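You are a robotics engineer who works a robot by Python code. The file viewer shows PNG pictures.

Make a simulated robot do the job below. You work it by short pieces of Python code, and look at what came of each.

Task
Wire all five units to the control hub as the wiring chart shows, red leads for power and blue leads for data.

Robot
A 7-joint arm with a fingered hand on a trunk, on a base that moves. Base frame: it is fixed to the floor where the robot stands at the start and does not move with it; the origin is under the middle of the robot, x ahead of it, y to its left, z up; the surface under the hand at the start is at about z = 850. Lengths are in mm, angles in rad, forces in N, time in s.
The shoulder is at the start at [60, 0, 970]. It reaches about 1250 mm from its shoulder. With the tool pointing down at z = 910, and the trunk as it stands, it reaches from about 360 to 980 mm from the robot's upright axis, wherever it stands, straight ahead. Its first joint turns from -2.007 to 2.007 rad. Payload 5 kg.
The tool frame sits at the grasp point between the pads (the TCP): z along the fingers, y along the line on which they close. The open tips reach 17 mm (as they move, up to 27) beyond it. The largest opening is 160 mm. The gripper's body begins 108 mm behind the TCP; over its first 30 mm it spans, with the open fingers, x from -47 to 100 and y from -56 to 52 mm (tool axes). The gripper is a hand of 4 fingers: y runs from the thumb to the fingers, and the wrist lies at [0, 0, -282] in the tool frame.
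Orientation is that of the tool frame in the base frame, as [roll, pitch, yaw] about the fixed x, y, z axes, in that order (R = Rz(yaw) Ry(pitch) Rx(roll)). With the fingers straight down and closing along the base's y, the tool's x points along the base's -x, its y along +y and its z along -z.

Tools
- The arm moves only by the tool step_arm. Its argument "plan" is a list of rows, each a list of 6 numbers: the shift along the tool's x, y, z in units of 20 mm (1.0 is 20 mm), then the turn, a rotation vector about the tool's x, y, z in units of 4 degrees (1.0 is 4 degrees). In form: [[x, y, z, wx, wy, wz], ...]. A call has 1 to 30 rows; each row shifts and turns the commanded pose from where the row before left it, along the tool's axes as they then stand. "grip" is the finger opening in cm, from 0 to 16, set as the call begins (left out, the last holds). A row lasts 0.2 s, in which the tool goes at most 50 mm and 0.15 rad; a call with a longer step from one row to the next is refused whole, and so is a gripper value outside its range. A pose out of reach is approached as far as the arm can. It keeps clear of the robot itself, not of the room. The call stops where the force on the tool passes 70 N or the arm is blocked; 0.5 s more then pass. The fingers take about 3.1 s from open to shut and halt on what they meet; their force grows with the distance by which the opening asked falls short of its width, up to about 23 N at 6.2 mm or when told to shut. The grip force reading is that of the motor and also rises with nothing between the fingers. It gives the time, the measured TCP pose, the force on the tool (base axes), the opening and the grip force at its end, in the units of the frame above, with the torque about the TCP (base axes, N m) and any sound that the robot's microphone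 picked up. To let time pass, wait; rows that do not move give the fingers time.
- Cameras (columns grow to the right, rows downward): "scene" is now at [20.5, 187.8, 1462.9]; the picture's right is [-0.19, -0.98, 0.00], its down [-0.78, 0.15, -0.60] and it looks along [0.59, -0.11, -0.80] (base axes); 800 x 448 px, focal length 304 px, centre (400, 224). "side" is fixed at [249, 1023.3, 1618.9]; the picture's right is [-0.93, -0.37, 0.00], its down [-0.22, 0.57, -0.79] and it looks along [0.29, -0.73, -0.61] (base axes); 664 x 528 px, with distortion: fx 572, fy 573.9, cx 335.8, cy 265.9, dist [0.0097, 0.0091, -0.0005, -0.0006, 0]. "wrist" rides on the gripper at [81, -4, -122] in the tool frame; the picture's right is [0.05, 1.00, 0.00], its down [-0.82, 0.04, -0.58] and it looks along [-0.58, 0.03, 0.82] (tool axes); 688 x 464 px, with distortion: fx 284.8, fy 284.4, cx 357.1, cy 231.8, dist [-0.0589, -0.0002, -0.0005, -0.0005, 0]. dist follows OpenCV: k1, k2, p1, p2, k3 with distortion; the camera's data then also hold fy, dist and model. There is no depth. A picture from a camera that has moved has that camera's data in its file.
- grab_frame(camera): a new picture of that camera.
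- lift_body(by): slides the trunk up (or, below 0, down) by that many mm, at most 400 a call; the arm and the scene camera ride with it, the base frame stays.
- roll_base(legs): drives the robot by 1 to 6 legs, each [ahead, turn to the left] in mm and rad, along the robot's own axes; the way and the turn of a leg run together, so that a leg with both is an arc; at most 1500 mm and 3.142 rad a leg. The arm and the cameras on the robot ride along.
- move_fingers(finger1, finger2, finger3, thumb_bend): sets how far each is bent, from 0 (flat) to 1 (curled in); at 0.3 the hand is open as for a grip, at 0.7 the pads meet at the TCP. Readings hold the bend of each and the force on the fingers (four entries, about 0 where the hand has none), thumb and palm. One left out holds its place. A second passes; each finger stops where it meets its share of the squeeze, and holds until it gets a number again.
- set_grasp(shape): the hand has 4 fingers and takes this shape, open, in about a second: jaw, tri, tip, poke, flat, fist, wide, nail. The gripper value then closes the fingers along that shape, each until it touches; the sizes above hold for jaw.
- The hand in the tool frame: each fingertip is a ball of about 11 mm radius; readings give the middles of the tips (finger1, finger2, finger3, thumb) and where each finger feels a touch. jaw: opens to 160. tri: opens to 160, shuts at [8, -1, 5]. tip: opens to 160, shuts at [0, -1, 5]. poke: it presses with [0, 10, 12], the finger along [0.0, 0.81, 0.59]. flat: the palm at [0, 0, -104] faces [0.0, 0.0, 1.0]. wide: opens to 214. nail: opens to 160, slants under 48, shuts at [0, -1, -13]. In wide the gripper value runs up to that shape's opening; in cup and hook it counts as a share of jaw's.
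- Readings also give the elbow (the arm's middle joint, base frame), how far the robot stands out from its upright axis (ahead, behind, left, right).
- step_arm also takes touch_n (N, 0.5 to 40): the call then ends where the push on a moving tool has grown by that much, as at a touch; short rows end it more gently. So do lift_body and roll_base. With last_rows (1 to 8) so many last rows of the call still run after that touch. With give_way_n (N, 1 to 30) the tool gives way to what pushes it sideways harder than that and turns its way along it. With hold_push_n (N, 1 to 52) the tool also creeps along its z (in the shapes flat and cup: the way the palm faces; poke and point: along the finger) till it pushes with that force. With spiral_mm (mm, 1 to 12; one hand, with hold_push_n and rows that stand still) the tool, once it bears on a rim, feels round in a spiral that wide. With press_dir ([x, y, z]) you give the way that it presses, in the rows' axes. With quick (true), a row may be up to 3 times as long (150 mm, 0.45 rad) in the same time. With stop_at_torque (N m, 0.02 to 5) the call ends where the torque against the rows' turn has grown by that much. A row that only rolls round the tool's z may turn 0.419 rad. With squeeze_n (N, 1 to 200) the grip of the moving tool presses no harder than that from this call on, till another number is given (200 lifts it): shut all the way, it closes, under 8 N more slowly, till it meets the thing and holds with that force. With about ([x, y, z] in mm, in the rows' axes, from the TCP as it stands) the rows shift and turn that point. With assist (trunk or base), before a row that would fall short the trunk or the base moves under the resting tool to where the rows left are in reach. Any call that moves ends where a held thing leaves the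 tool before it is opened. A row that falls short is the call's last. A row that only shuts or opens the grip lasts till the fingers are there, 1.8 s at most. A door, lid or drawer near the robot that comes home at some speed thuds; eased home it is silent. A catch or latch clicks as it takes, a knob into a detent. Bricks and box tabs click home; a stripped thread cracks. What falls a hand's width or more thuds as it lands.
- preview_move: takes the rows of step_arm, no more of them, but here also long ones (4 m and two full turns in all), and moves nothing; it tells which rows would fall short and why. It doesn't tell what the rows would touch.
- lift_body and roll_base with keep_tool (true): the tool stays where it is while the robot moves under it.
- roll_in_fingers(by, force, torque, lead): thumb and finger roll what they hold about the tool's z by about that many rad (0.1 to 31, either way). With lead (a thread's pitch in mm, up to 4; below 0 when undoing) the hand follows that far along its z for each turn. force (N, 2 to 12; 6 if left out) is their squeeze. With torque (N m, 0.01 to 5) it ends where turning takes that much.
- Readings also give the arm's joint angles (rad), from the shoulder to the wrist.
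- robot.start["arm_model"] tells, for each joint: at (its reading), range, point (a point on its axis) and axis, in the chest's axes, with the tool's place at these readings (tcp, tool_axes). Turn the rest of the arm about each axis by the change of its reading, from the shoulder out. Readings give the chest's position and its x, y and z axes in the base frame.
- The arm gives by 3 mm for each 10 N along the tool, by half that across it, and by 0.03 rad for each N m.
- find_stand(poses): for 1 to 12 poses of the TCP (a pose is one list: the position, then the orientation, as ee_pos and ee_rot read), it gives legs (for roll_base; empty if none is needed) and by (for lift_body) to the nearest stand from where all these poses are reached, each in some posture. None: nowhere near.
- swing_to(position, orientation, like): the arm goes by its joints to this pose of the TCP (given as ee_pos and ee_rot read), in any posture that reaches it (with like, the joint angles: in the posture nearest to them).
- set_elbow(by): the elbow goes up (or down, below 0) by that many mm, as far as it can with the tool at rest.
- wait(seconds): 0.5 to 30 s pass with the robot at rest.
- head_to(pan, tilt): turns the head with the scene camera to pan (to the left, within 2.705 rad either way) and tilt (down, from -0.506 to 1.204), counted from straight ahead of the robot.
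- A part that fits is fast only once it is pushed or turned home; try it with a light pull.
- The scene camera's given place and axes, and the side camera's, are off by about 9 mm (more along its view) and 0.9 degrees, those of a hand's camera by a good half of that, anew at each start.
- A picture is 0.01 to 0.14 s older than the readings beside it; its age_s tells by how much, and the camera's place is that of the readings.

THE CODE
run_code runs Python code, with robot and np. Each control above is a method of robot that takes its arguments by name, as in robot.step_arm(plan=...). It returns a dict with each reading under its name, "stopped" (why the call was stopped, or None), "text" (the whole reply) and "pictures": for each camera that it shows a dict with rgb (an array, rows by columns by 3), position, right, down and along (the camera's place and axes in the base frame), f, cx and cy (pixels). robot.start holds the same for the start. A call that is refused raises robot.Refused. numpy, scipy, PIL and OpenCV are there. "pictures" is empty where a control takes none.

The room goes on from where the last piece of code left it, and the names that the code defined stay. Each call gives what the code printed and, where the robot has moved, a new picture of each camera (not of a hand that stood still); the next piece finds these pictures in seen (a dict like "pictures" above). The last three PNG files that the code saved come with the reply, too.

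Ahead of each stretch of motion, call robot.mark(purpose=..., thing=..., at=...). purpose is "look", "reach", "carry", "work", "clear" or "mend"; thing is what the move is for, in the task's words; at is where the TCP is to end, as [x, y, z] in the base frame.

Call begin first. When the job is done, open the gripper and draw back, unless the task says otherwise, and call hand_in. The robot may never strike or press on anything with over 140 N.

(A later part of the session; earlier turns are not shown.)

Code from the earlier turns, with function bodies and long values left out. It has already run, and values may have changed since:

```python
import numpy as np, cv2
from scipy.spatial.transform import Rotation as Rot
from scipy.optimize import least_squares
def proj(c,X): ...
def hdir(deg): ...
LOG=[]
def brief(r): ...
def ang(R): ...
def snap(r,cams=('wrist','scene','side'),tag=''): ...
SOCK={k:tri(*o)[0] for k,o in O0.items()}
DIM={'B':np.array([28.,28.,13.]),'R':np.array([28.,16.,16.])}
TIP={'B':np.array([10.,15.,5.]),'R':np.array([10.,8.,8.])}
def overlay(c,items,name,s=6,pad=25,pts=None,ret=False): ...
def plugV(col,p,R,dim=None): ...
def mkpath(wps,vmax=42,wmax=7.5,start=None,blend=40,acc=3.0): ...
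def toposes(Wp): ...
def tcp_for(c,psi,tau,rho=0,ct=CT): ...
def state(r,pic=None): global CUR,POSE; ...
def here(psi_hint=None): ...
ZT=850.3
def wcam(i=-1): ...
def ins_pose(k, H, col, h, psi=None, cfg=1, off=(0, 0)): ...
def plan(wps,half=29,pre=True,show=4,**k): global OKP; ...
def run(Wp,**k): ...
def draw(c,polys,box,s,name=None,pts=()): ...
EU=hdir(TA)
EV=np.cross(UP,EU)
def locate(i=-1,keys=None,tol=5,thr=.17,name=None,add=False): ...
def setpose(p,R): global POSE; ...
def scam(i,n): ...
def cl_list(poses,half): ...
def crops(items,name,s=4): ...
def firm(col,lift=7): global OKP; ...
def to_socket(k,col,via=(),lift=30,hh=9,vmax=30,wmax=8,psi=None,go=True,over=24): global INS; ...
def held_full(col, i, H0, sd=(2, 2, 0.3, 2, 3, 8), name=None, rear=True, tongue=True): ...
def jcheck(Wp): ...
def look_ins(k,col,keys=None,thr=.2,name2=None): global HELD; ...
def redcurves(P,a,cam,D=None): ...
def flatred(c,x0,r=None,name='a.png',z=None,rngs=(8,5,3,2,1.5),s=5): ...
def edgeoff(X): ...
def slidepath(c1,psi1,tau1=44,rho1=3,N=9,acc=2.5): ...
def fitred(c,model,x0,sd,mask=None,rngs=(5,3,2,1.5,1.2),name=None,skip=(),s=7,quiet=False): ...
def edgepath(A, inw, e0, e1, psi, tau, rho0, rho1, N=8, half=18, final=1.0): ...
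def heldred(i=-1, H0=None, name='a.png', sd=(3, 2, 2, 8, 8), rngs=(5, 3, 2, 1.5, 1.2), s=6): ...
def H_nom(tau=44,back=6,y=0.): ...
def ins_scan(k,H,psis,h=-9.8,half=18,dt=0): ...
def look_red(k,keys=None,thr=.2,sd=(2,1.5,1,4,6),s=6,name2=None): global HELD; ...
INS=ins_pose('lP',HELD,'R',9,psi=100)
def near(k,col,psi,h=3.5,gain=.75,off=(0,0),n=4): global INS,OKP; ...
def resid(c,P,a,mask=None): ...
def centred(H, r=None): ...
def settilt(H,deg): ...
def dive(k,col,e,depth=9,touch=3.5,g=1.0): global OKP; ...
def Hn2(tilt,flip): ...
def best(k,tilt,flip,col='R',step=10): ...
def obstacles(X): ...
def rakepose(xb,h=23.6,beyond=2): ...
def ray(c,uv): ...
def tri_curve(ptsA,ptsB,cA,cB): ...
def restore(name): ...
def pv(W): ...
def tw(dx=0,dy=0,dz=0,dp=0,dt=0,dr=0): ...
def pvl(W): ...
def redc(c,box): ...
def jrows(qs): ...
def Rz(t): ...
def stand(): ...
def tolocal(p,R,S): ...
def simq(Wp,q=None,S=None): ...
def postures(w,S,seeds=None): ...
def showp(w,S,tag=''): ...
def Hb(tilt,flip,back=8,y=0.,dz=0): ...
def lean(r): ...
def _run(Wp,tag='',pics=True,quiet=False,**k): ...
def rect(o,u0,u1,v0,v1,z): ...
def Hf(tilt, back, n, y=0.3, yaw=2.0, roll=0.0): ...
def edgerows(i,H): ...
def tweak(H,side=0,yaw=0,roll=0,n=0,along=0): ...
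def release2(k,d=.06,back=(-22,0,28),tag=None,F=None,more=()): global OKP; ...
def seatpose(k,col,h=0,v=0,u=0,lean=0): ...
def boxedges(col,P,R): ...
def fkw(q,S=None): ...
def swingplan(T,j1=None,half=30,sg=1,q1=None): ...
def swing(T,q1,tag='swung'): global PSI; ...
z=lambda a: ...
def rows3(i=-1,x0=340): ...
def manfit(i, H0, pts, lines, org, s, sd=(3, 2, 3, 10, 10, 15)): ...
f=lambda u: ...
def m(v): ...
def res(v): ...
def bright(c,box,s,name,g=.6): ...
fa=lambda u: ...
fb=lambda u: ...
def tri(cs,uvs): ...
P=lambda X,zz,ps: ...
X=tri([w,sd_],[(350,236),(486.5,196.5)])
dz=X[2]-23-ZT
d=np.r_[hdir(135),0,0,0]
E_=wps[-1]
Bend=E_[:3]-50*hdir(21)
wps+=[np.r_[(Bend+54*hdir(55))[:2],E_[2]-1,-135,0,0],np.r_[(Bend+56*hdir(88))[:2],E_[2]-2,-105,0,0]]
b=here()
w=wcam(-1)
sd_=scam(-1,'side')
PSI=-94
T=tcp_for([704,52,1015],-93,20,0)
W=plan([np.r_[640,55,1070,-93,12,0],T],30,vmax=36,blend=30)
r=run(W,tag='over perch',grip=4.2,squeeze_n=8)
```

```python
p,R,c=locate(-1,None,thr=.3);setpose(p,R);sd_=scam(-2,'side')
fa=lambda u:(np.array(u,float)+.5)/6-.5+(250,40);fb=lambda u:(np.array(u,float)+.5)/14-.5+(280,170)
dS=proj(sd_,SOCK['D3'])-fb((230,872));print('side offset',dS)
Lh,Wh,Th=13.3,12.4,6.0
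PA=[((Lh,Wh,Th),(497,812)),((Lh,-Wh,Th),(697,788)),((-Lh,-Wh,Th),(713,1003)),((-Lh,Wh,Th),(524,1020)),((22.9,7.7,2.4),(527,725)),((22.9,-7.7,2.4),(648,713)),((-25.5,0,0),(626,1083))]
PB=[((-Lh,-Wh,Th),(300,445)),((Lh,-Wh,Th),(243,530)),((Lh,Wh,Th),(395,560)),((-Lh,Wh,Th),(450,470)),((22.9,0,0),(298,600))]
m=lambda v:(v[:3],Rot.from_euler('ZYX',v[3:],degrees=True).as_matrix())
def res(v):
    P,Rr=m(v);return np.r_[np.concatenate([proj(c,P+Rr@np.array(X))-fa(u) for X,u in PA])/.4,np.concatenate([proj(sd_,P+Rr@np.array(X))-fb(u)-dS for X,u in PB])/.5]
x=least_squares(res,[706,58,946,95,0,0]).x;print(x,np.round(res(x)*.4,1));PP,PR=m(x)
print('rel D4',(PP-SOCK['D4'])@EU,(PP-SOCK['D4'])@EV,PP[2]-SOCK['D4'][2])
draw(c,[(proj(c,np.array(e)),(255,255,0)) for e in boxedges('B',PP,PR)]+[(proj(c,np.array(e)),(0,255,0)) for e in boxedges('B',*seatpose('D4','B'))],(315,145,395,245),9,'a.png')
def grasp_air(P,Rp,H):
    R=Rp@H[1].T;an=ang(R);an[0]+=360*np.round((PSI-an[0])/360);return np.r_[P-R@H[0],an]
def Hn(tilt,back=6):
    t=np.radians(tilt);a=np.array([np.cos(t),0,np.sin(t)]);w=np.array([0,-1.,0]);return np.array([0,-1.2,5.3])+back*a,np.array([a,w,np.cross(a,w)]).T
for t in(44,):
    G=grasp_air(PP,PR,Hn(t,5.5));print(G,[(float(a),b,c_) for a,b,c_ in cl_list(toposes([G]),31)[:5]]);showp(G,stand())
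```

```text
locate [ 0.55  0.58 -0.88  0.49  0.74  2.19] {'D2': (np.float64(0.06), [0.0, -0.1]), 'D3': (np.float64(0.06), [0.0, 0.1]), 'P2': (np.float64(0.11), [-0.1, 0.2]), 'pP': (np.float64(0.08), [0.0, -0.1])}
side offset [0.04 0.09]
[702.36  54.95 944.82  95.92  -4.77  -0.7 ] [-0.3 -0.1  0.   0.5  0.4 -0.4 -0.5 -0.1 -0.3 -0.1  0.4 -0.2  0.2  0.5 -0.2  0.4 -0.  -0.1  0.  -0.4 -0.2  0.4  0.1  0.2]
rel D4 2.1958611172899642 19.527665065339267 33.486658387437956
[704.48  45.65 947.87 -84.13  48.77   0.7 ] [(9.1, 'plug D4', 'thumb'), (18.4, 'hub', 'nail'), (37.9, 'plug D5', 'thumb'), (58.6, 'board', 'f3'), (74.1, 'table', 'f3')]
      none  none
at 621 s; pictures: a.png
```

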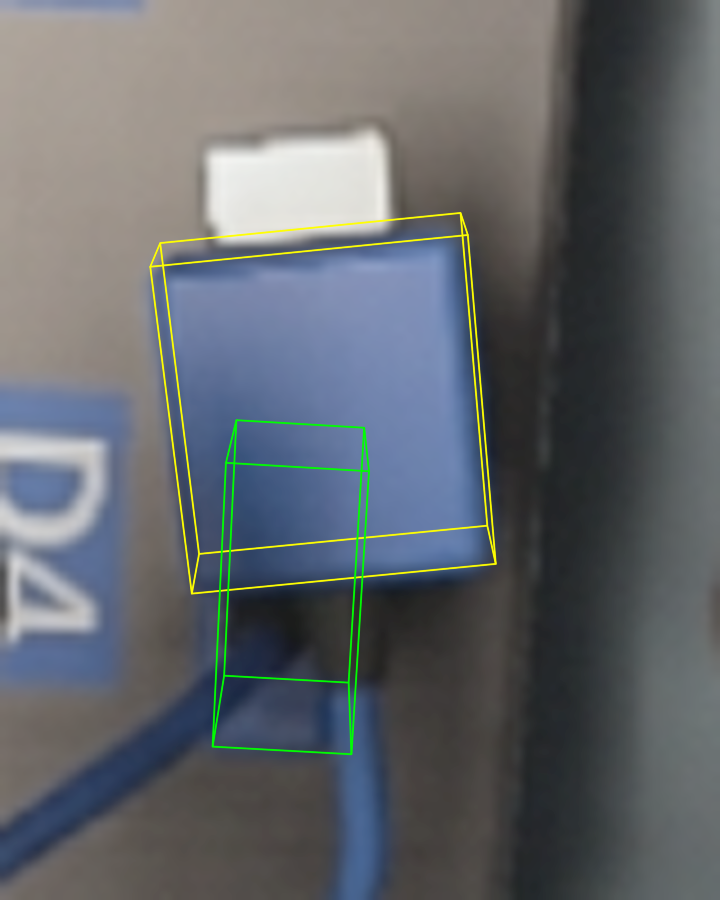

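```python
G=grasp_air(PP,PR,Hn(43,5.0));W=plan([G+z(42),G+z(17)],31,vmax=14,wmax=5,blend=10);jcheck(W)
robot.mark(purpose='mend',thing='heater\'s blue lead: take its pulled-out plug',at=G[:3].round().tolist())
r=run(W,tag='near perch',grip=3.7)
p,R,c=locate(-1,None,thr=.3);setpose(p,R)
draw(c,[(proj(c,np.array(e)),(255,255,0)) for e in boxedges('B',PP,PR)],(290,150,420,280),7,'a.png')
crops([(LOG[-1]['side'],(260,130,400,250))],'b.png',7);print(G-here())
```

```text
clear: plug D4/thumb 18.3@10, plug D4/f2 24.9@10, plug D4/nail 25.5@10, hub/nail 35.4@10
10 rows; every row is in reach
joint margins [0.   1.32 2.24 0.06 1.95 0.   2.37] j2min 1.01 ikerr 1.147 end [ 1.91  1.25 -0.32  0.4   0.91  1.92 -0.63]
t 623.9 stop None pos [704.5  45.6 964.1] psi/tau/roll [-84.2  48.    0.4] F [ 0.4 -0.1  0.3] open 37.3 gf 0.1
  bend [0.01, 0.61, 0.02, 0.6] ff [0.1, 0.1, 0.0, 0.0, 0.1, 0.0] tips [0.0, 28.8, 5.4] [0.2, -31.6, 4.1] q [ 1.78  1.   -0.08  0.62  0.84  1.86 -0.36]
  miss [ 1.19 -1.11  0.09 -0.1   0.2  -0.36] []
locate [-0.22  0.2  -0.41 -0.31  0.05 -2.12] {'D1': (np.float64(0.12), [-0.0, 0.2]), 'D2': (np.float64(0.08), [0.1, -0.2]), 'P1': (np.float64(0.05), [-0.0, -0.0]), 'P2': (np.float64(0.07), [-0.1, 0.0]), 'P3': (np.float64(0.05), [-0.0, 0.0]), 'pP': (np.float64(0.09), [0.0, -0.0])}
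[ -1.     1.47 -17.42  -0.02  -0.18   0.33]
at 624 s; pictures: scene, wrist, side, a.png, b.png
```

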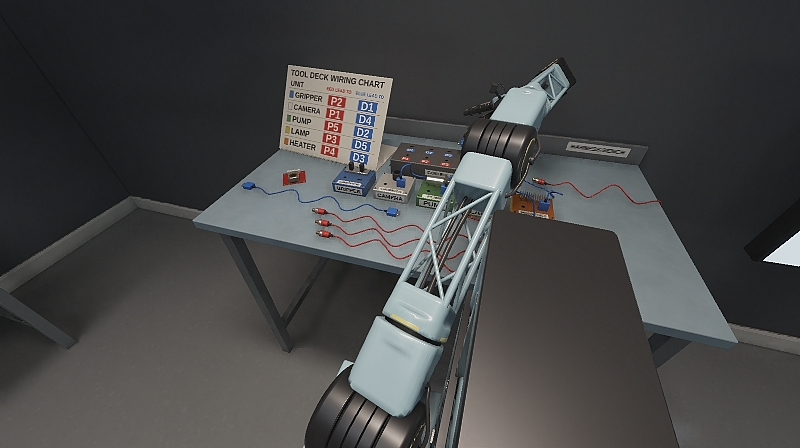

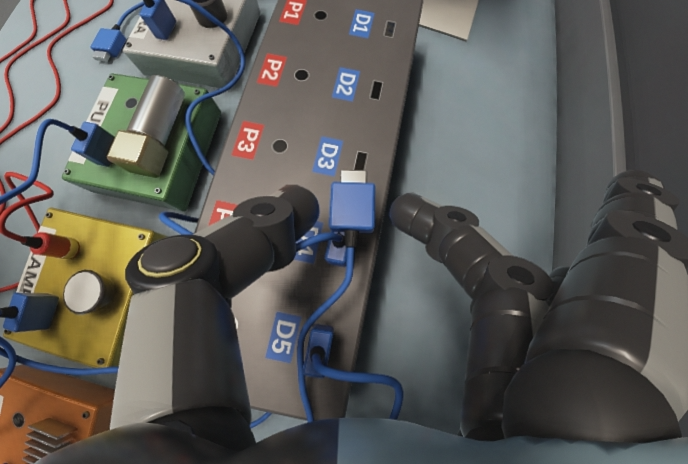

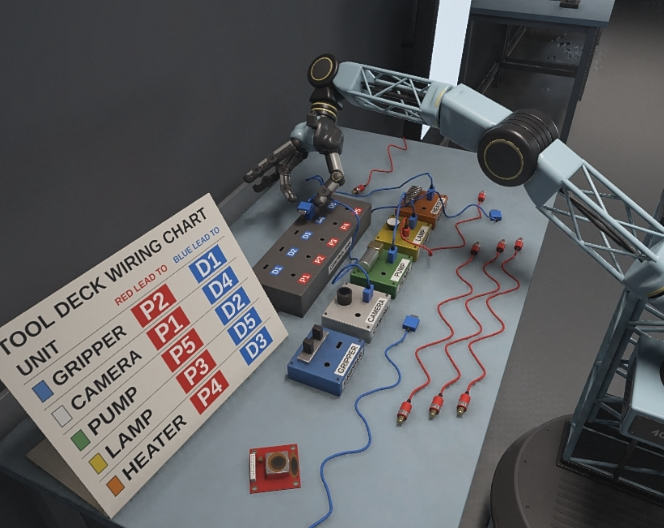

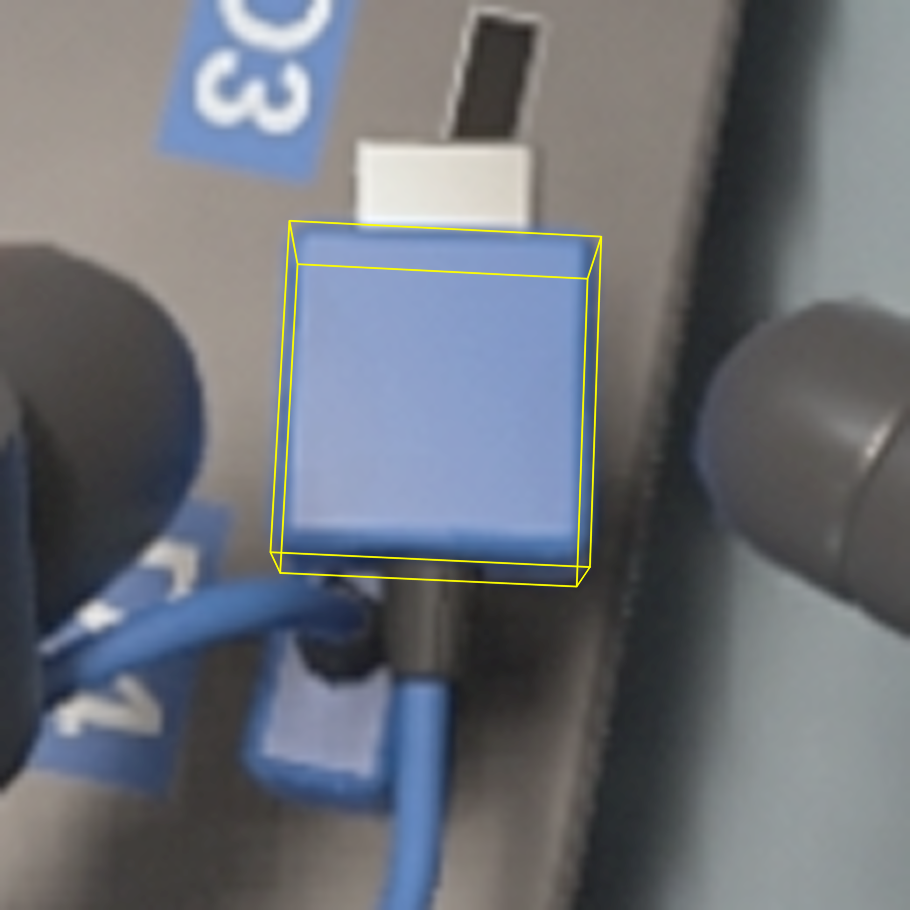

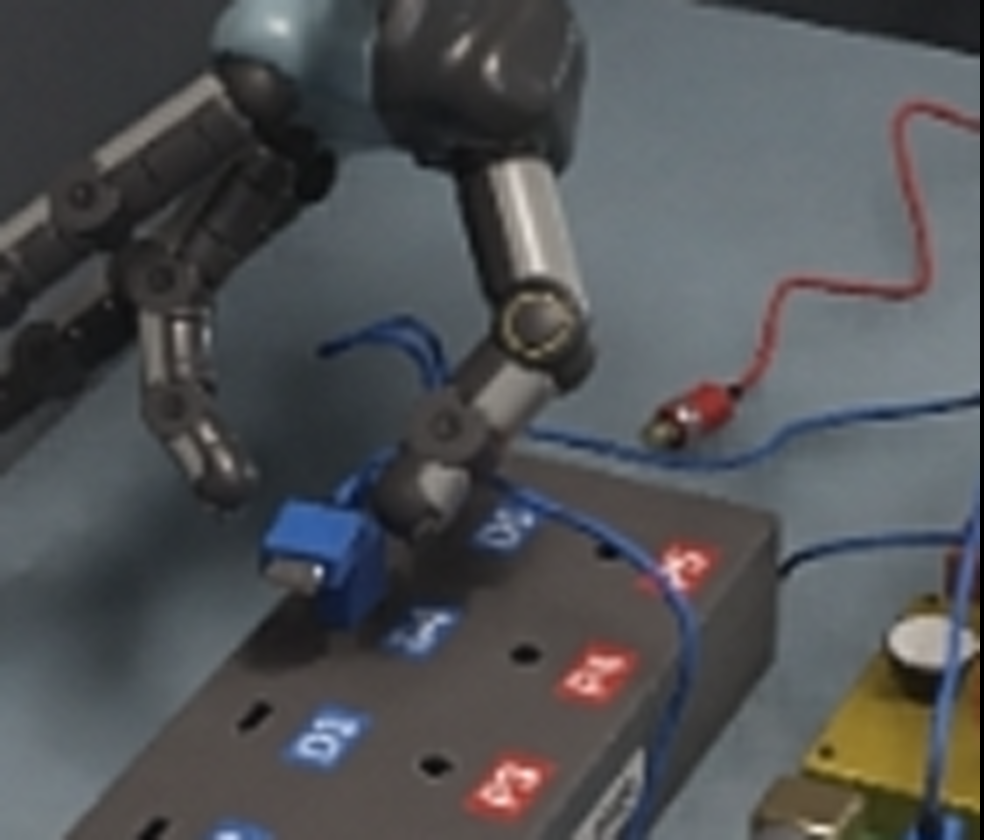

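```python
print(here(),G,PP,PR, G-here())
from PIL import Image
for cam in ['wrist','side']:
    r=robot.grab_frame(camera=cam)
    im=r['pictures'][cam]['rgb']
    Image.fromarray(im).resize((im.shape[1]*2,im.shape[0]*2),Image.LANCZOS).save(cam+'.png')
print(DIM,TIP)
```

```text
[705.43  44.73 965.41 -84.12  47.94   0.37] [704.43  46.21 947.98 -84.13  47.77   0.7 ] [702.36  54.95 944.82] [[-0.1  -0.99 -0.  ]
 [ 0.99 -0.1  -0.08]
 [ 0.08 -0.01  1.  ]] [ -1.     1.47 -17.42  -0.02  -0.18   0.33]
{'B': array([27.8, 25.9, 12.6]), 'R': array([28. , 15.8, 15.8])} {'B': array([ 9. , 15.4,  5. ]), 'R': array([9.8, 9.4, 9.4])}
at 624 s; pictures: wrist.png, side.png
```

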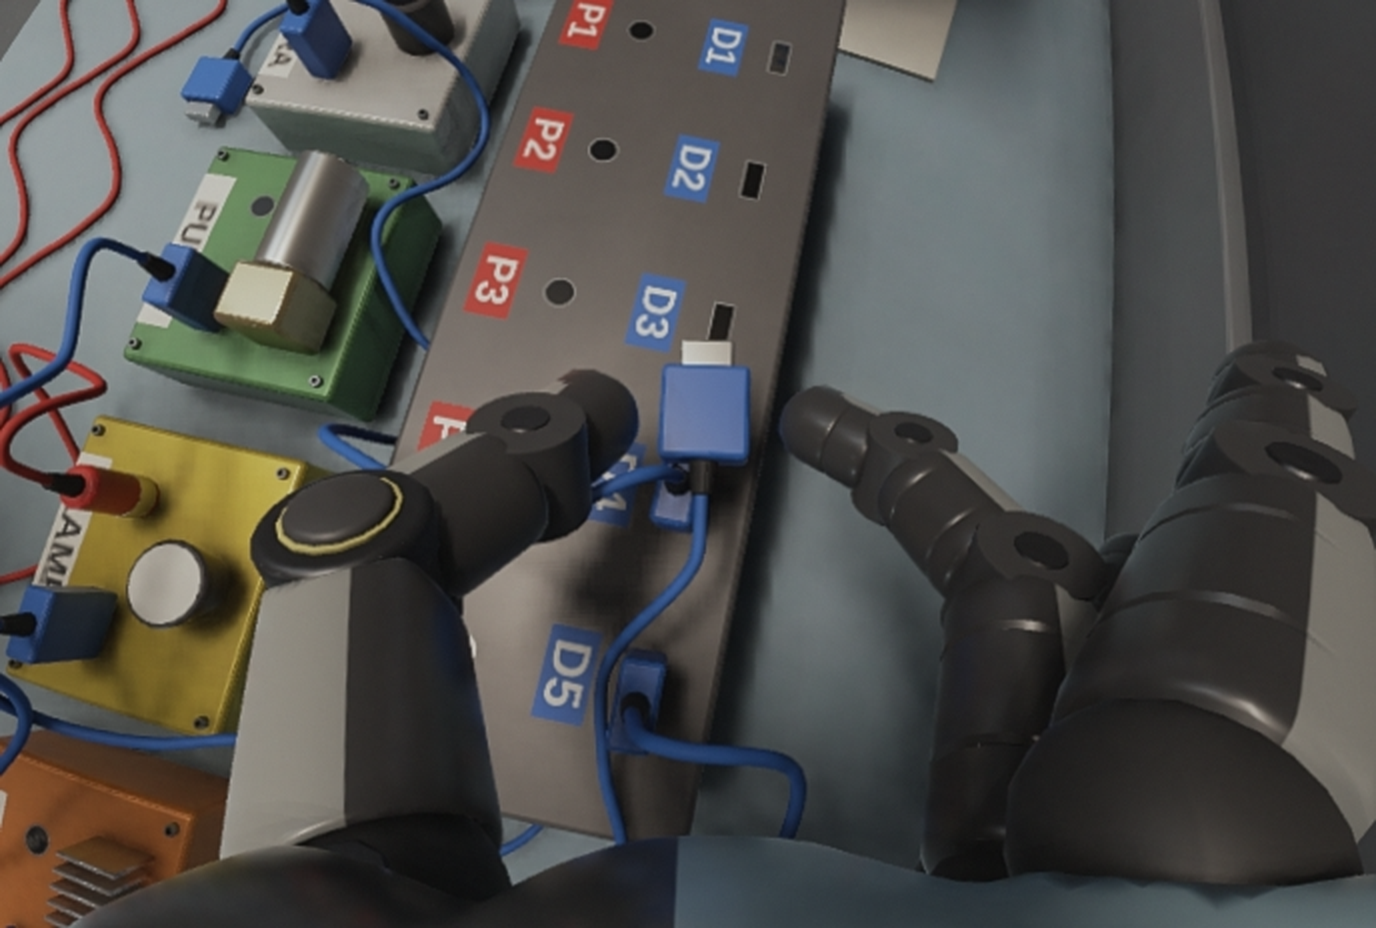

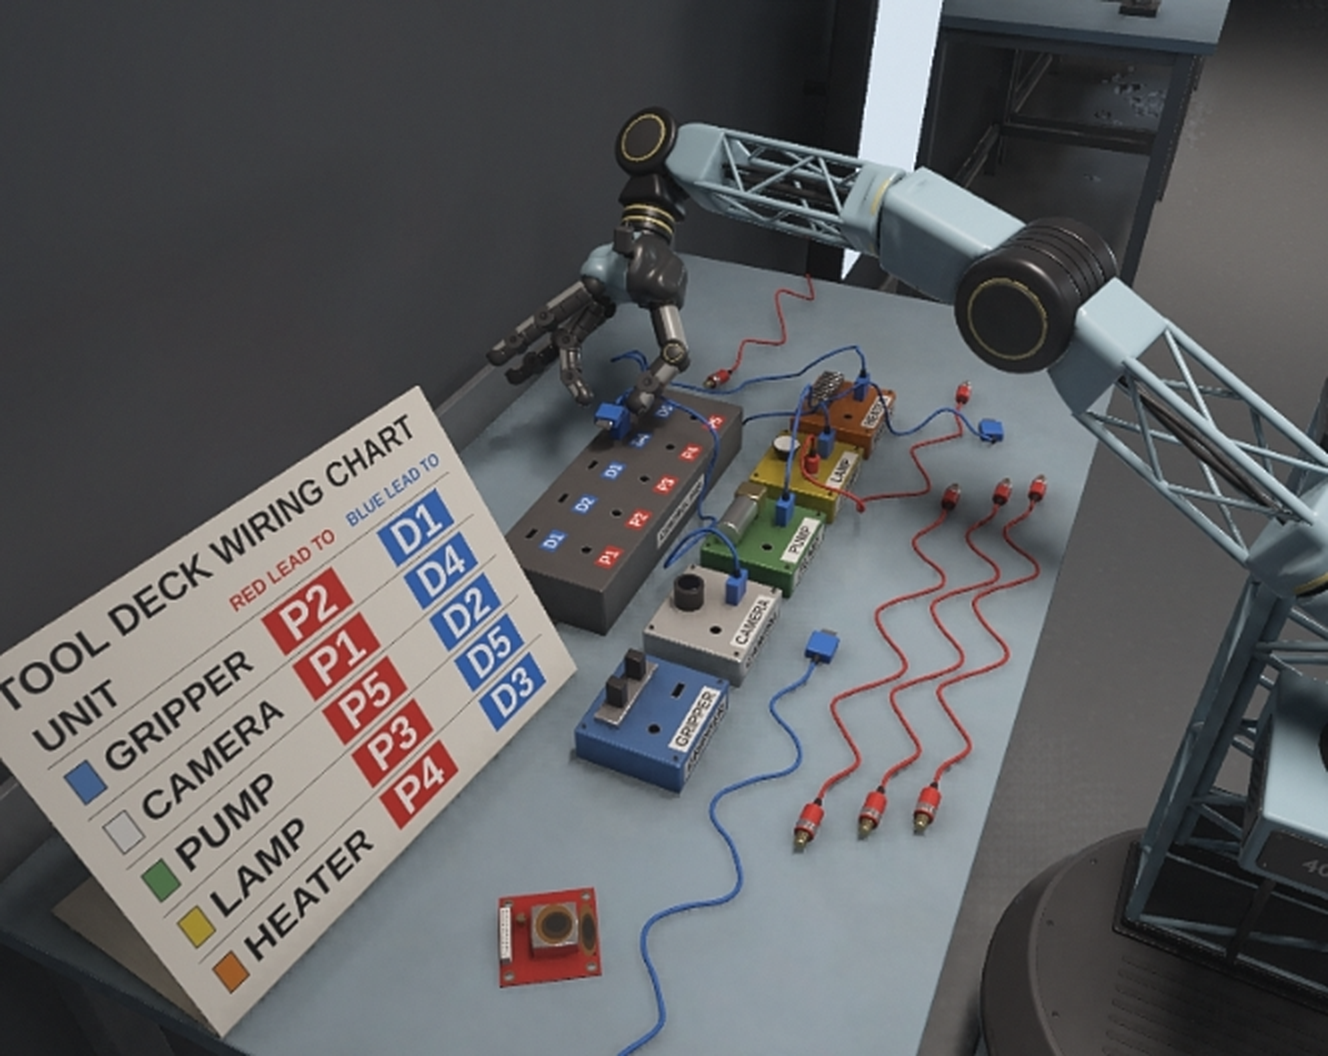

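```python
b=here();OKP=True
robot.mark(purpose='mend',thing='blue lead of the heater',at=G[:3].round().tolist())
d=G-b
W=np.array([b]+[b+d*np.r_[min(1,2*f),min(1,2*f),f,f,f,f] for f in(.15,.38,.6,.8,.94,1.04,1.04)])
r=run(W,tag='down on plug',touch_n=3)
print(here()-G,r.get('touch'))
p,R,c=locate(-1,None,thr=.2);print(p-POSE[0])
overlay(c,plugV('B',PP,PR),'a.png',6,45)
```

```text
t 625.6 stop None pos [703.2  46.  944.9] psi/tau/roll [-84.2  48.    0.9] F [-0.1  0.6  0.2] open 36.6 gf 0.2
  bend [0.01, 0.61, 0.02, 0.61] ff [0.0, 0.0, 0.0, 0.1, 0.0, 0.1] tips [0.0, 28.8, 5.4] [-0.2, -31.6, 3.8] q [ 1.78  0.99 -0.08  0.69  0.83  1.82 -0.4 ]
  miss [-1.19  1.3   0.58  0.04  0.28  0.12] []
[-1.19  1.3  -0.12  0.04  0.27  0.14] None
locate [ 1.08  1.3  -0.17 -1.47  0.23  0.8 ] {'D1': (np.float64(0.12), [0.0, 0.3]), 'D2': (np.float64(0.08), [0.1, -0.2]), 'P2': (np.float64(0.06), [-0.1, 0.1]), 'P3': (np.float64(0.05), [0.0, 0.1]), 'pP': (np.float64(0.08), [-0.0, -0.1])}
[ 1.33 -1.34 -0.12]
at 626 s; pictures: scene, wrist, side, a.png
```

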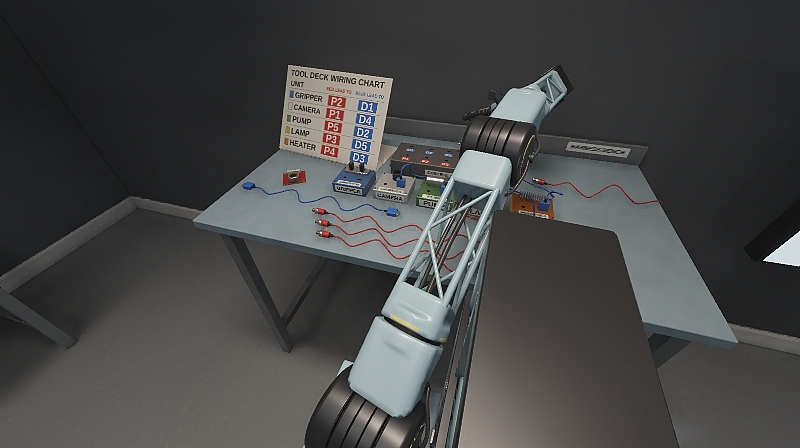

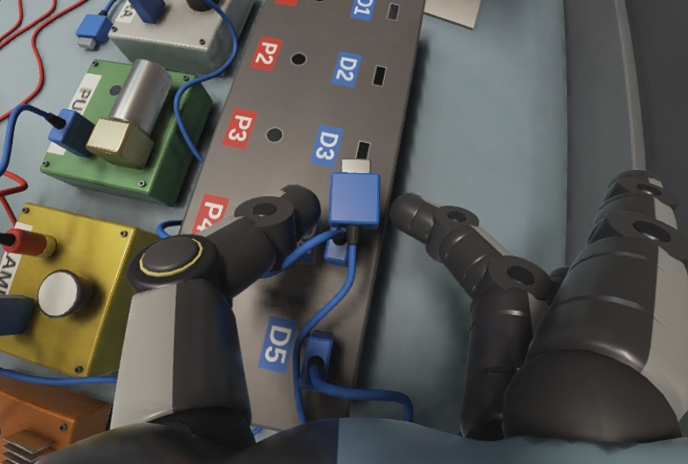

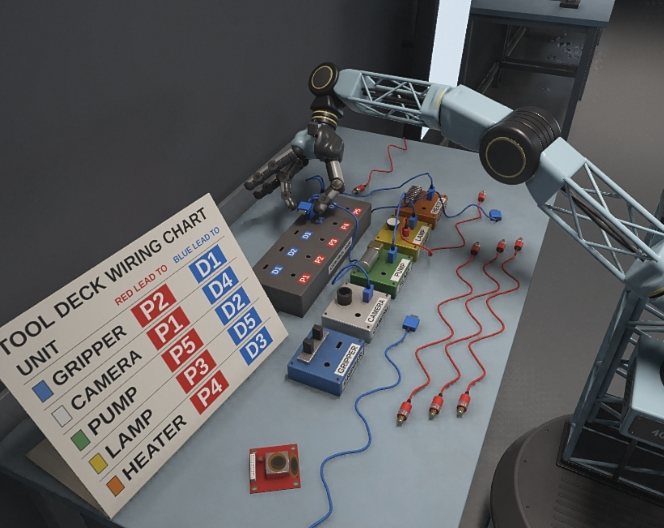

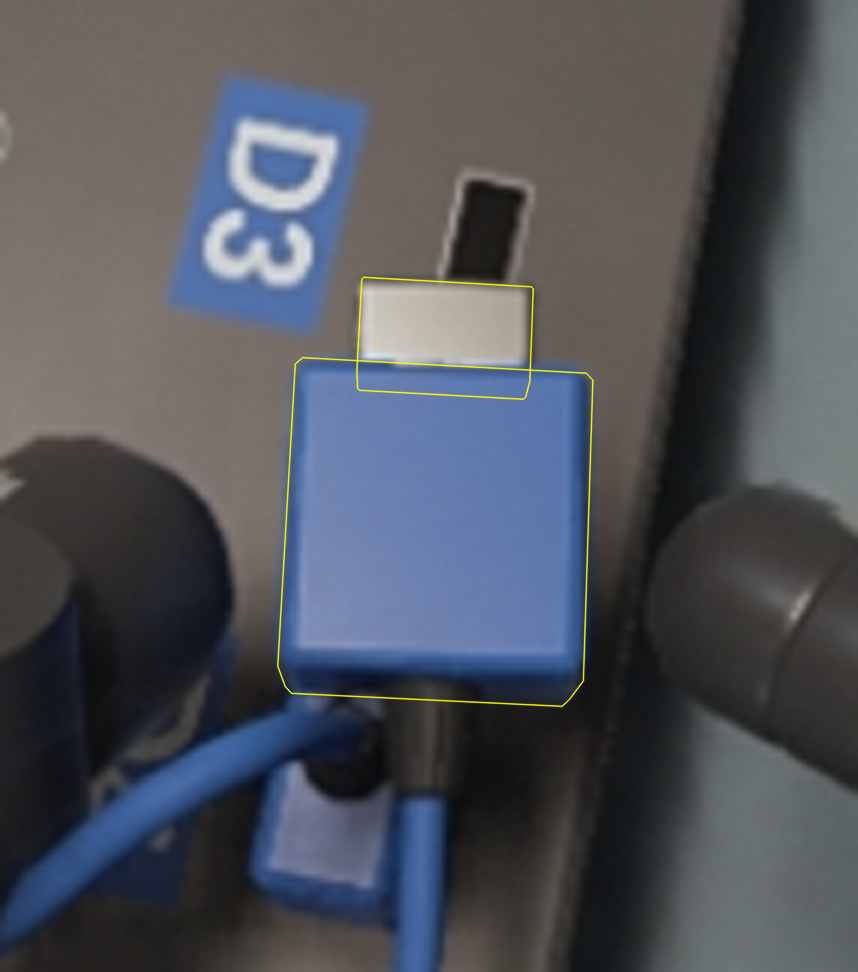

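```python
r=state(robot.step_arm(plan=[[0]*6]*3,grip=0,squeeze_n=8));brief(r);print(r.get('touch'))
snap(r,cams=('wrist',),tag='pinched')
HELD=held_full('B',-1,Hn(43,5.0),sd=(2,2,1.5,3,4,8),name='a.png')
print([np.round(HELD[1].T@(np.array(CUR['fingertips'][k])-HELD[0]),1) for k in(1,3)])
```

```text
t 627.5 stop None pos [703.3  46.1 944.6] psi/tau/roll [-84.2  48.    0.9] F [-0.14  0.06  0.07] open 22.2 gf 8.0
  bend [0.2, 0.65, 0.16, 0.64] ff [0.0, 7.4, 0.0, 0.0, 7.4, 0.1] tips [0.0, 20.1, 5.5] [0.5, -24.3, 4.6] q [ 1.78  0.99 -0.08  0.69  0.83  1.82 -0.4 ]
[None, [0.0, 12.1, 5.9], None, [-0.1, -13.6, 4.4]]
full [ 0.29  0.05 -0.21  0.17  1.4   2.83 -0.1 ] held [ 3.58 -1.36  9.23] axis [ 0.7  -0.02  0.72] w [-0.02 -1.   -0.02] 85 42 err 0.19
[array([ -5.7, -21.3,   0.1]), array([-4.9, 23.1,  1. ])]
at 628 s; pictures: scene, wrist, side, a.png
```

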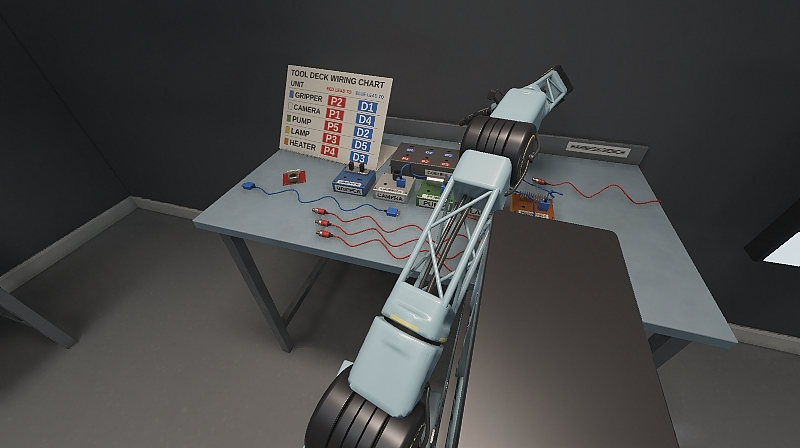

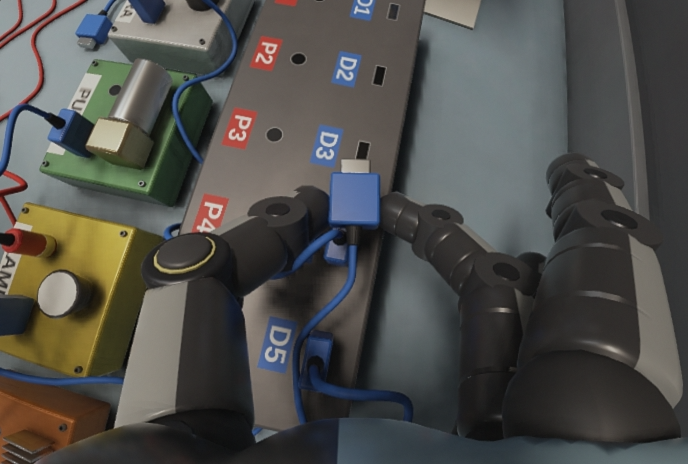

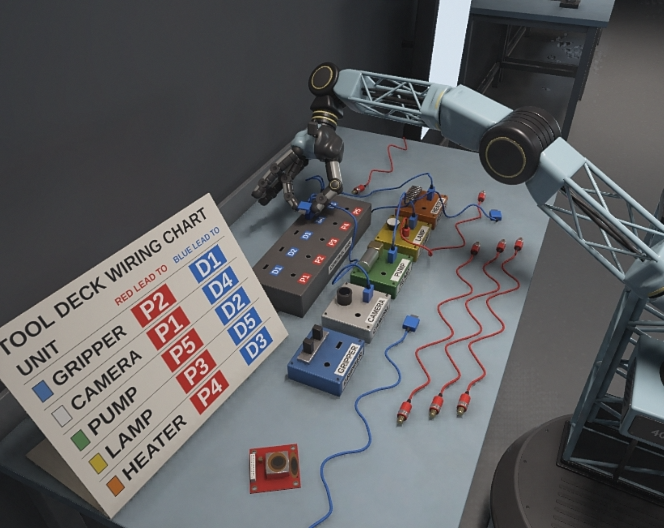

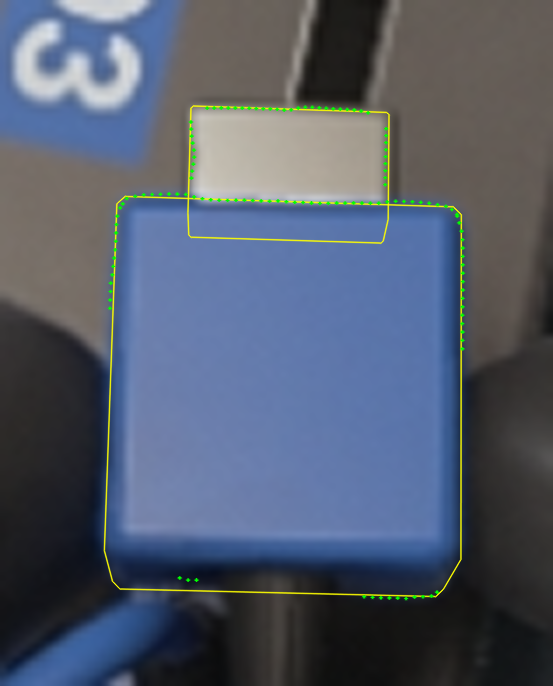

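```python
robot.mark(purpose='mend',thing='blue lead of the heater, back to socket D3',at=(here()[:3]+[0,0,8]).round().tolist())
r=firm('B',8)
HELD=held_full('B',-1,HELD,sd=(1.5,1.5,.5,3,4,8),name='a.png')
I=ins_pose('D3',HELD,'B',9);print(I,cl_list(toposes([I+[0,0,-18.5,0,0,0]]),22)[:6])
h=here()
via=[np.r_[h[0]+2,h[1]+15,h[2]+70,h[3]+25,h[4]-25,0]]
Wp=to_socket('D3','B',via=via,lift=50,go=False,over=35)
print(np.round(Wp[::2]))
```

```text
t 630.2 stop None pos [704.2  47.2 953.3] psi/tau/roll [-84.2  48.1   0.8] F [-0.25  0.09 -0.44] open 133.0 gf 21.0
  bend [0.05, 0.66, 0.03, 0.64] ff [0.0, 20.8, 0.0, 0.1, 20.7, 0.0] tips [0.0, 20.1, 5.5] [0.0, -23.0, 4.6] q [ 1.78  0.99 -0.08  0.67  0.83  1.83 -0.39]
[None, [-0.3, 13.1, 6.0], None, [-0.1, -13.8, 4.1]]
full [-0.08 -0.19 -0.03 -0.48 -0.08  0.3  -0.08] held [ 3.48 -1.17  9.22] axis [ 0.69 -0.02  0.72] w [-0.02 -1.   -0.01] 82 42 err 0.16
[698.9  102.5  952.32  -3.67 -43.87   1.32] [(np.float64(3.4), 'hub', 'f1'), (np.float64(8.3), 'plug D4', 'thumb'), (np.float64(31.6), 'feat p', 'cam'), (np.float64(57.5), 'unit p', 'cam'), (np.float64(57.7), 'plug D5', 'thumb'), (np.float64(59.4), 'plug pD', 'cam')]
ins [698.9  102.5  952.32  -3.67 -43.87   1.32] [(np.float64(3.4), 'hub', 'f1'), (np.float64(8.3), 'plug D4', 'thumb'), (np.float64(31.6), 'feat p', 'cam'), (np.float64(57.5), 'unit p', 'cam')]
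clear: plug D4/thumb 4.8@0, plug D4/f2 11.6@0, plug D4/nail 16.2@0, hub/nail 25.0@0
20 rows; would fall short: row 4, 5, 6, 7, 8 (row 4: the arm would meet the robot's body; short by 4.0 mm and 0.07 rad; another posture of the arm reaches the last pose; with assist the robot looks for a place from which the rows are in reach)
[[ 704.   47.  955.  -84.   48.    1.]
 [ 704.   47.  980.  -84.   48.    1.]
 [ 705.   52. 1011.  -76.   40.    1.]
 [ 706.   59. 1020.  -65.   29.    0.]
 [ 706.   66. 1022.  -54.   17.    0.]
 [ 704.   73. 1017.  -44.    5.    0.]
 [ 703.   81. 1011.  -34.   -8.    1.]
 [ 702.   88. 1006.  -24.  -20.    1.]
 [ 700.   95. 1000.  -13.  -32.    1.]
 [ 699.  102.  986.   -4.  -44.    1.]
 [ 699.  102.  960.   -4.  -44.    1.]
 [ 699.  102.  954.   -4.  -44.    1.]
 [ 699.  102.  952.   -4.  -44.    1.]]
at 630 s; pictures: scene, wrist, side, a.png
```

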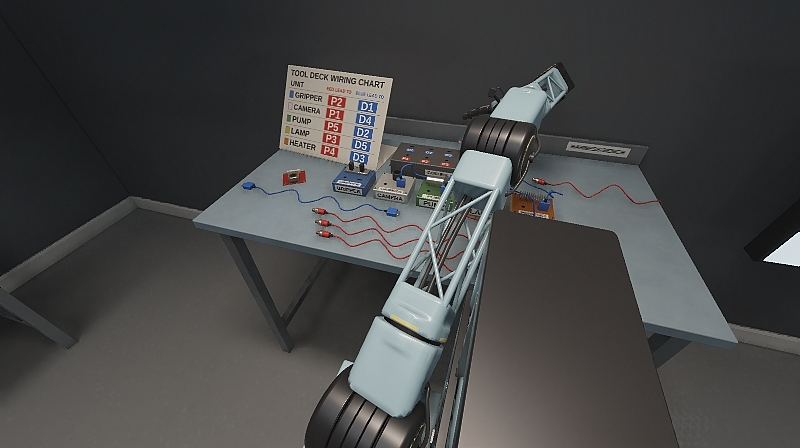

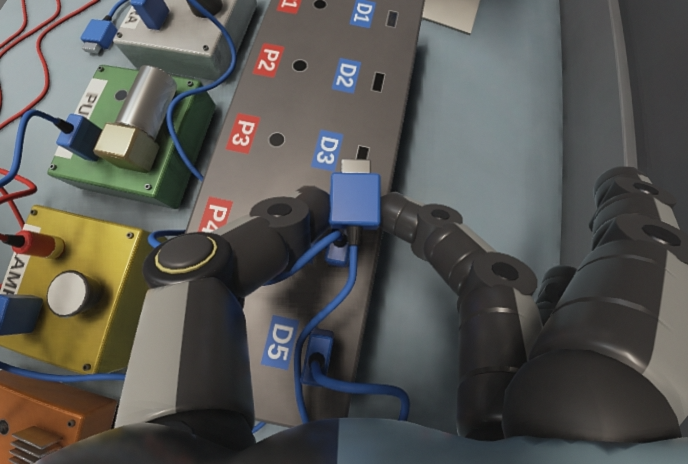

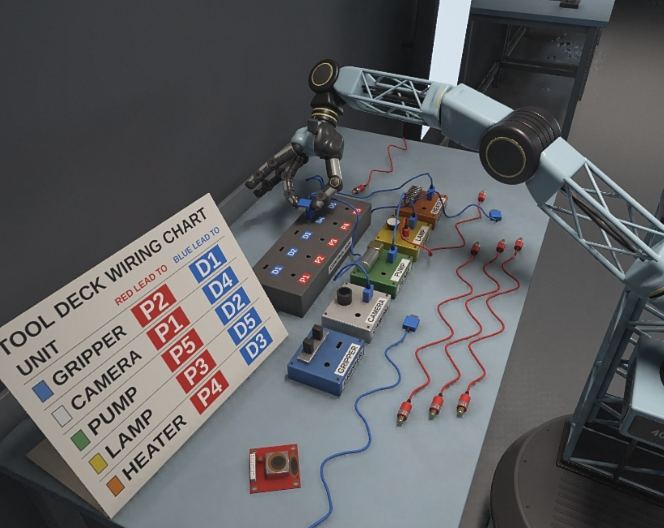

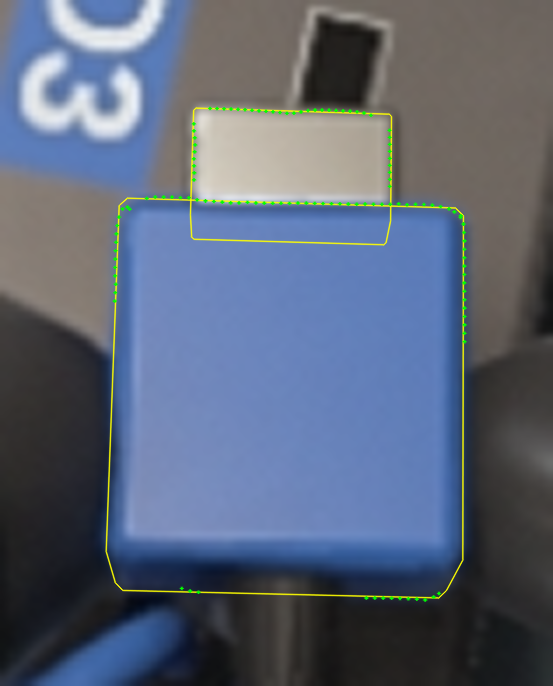

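```python
Q,E=simq(Wp);print(np.round(Q[::2],2))
h=here();A=INS+[0,0,40,0,0,0]
for name,vs in {'yaw first':[np.r_[h[:2]+[0,10],1005,-50,44,0],np.r_[700,85,1010,-15,10,0]],
  'tilt first':[np.r_[h[:2]+[0,20],1005,-80,5,0],np.r_[700,85,1010,-50,-30,0]],
  'lower':[np.r_[704,65,1000,-62,25,0]]}.items():
    W=mkpath([h+[0,0,42,0,0,0]]+vs+[A,INS],vmax=30,wmax=8,blend=30);print(name,len(W),pv(W)[:260]);Q,E=simq(W);print(np.round(Q.min(0),2),np.round(Q.max(0),2))
```

```text
[[ 1.93  1.24 -0.16  0.37  0.82  1.9  -0.48]
 [ 1.92  1.26 -0.25  0.37  0.85  1.91 -0.58]
 [ 1.9   1.2  -0.36  0.37  0.88  1.91 -0.64]
 [ 1.82  1.13 -0.51  0.37  0.86  1.91 -0.76]
 [ 1.7   1.07 -0.68  0.37  0.85  1.91 -0.93]
 [ 1.56  1.02 -0.88  0.37  0.86  1.91 -1.1 ]
 [ 1.41  0.98 -1.08  0.37  0.89  1.91 -1.26]
 [ 1.25  0.94 -1.26  0.37  0.94  1.87 -1.38]
 [ 1.09  0.91 -1.37  0.37  1.    1.68 -1.43]
 [ 1.09  0.87 -1.38  0.37  1.04  1.42 -1.46]
 [ 1.19  0.93 -1.16  0.03  0.94  1.47 -1.3 ]
 [ 1.16  0.91 -0.89  0.09  0.65  1.43 -1.31]
 [ 1.09  0.82 -0.81  0.33  0.52  1.32 -1.37]]
yaw first 23 would fall short: row 4, 5, 6, 7, 8, 9, 10, 11, 12 (row 4: joint 6 at its end (1 is at the shoulder); short by 3.0 mm and 0.14 rad; another posture of the arm reaches the last pose; with assist the robot looks for a place from which the rows are in reach)
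[ 1.09  0.85 -1.38  0.07  0.78  1.35 -1.56] [ 1.95  1.4  -0.16  0.37  1.1   2.01 -0.43]
tilt first 23 every row is in reach
[ 1.09  0.85 -1.47  0.07  0.78  1.35 -1.46] [ 1.95  1.4  -0.16  0.37  1.03  2.01 -0.43]
lower 21 would fall short: row 5, 6, 7 (row 5: the arm would meet the robot's body; short by 4.0 mm and 0.122 rad; another posture of the arm reaches the last pose; with assist the robot looks for a place from which the rows are in reach)
[ 1.09  0.85 -1.36  0.07  0.77  1.34 -1.46] [ 1.95  1.4  -0.16  0.37  1.06  2.01 -0.43]
at 630 s; pictures: scene, wrist, side
```

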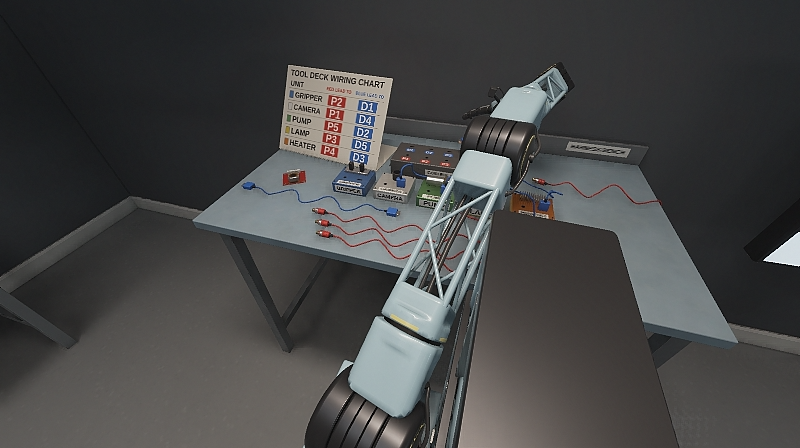

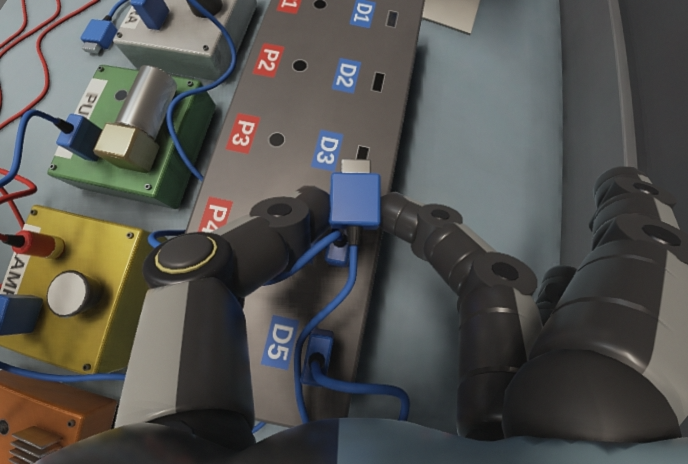

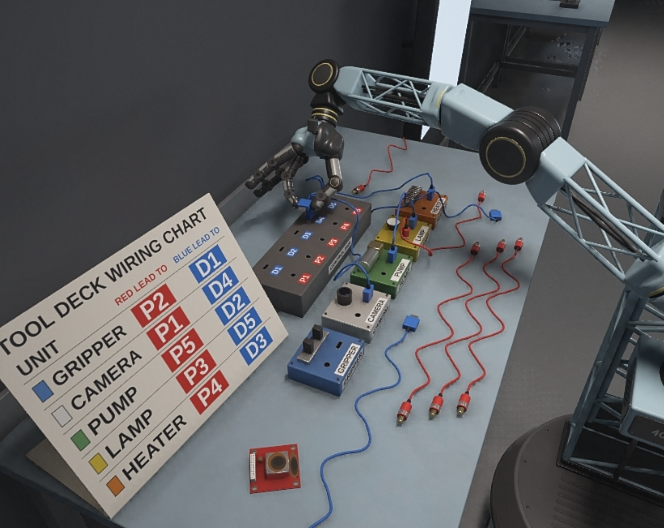

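```python
r=to_socket('D3','B',via=[np.r_[h[:2]+[0,20],1003,-80,5,0],np.r_[700,85,1005,-50,-30,0]],lift=42,over=30)
e=look_ins('D3','B',name2='b.png')
```

```text
ins [698.9  102.5  952.32  -3.67 -43.87   1.32] [(np.float64(3.4), 'hub', 'f1'), (np.float64(8.3), 'plug D4', 'thumb'), (np.float64(31.6), 'feat p', 'cam'), (np.float64(57.5), 'unit p', 'cam')]
clear: plug D4/thumb 4.8@0, plug D4/f2 11.6@0, plug D4/nail 16.2@0, hub/nail 25.0@0
22 rows; every row is in reach
t 635.9 stop None pos [697.9 100.6 951.8] psi/tau/roll [ -4.1 -44.    0.8] F [ 0.2  0.8 -0.3] open 135.0 gf 20.8
  bend [0.03, 0.66, 0.01, 0.64] ff [0.0, 20.6, 0.0, 0.0, 20.7, 0.0] tips [0.0, 20.1, 5.5] [-0.8, -23.1, 3.1] q [ 1.43  0.36 -0.09  1.75  0.06  0.27 -1.58]
  miss [-0.03 -1.9  -1.3  -0.26 -0.13 -0.51] []
[None, [0.1, 12.9, 6.3], None, [0.4, -12.7, 3.9]]
locate [ 0.58  0.78 -1.23 -1.3  -0.23  1.77] {'D1': (np.float64(0.11), [-0.1, 0.0]), 'D2': (np.float64(0.16), [0.7, 0.2]), 'P2': (np.float64(0.17), [-0.1, -0.1]), 'P4': (np.float64(0.1), [-0.0, -0.0])}
full [-0.16 -0.11  0.06  0.19  0.22 -4.46  0.07] held [ 3.65 -1.07  8.78] axis [ 0.75 -0.03  0.66] w [-0.02 -1.   -0.02] 89 44 err 0.13
tip rel. socket (u,v,h) [-3.06 -1.57  9.15] lean u,v [-4.27 -0.6 ] yaw -0.5
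at 636 s; pictures: scene, wrist, side, b.png, a.png
```

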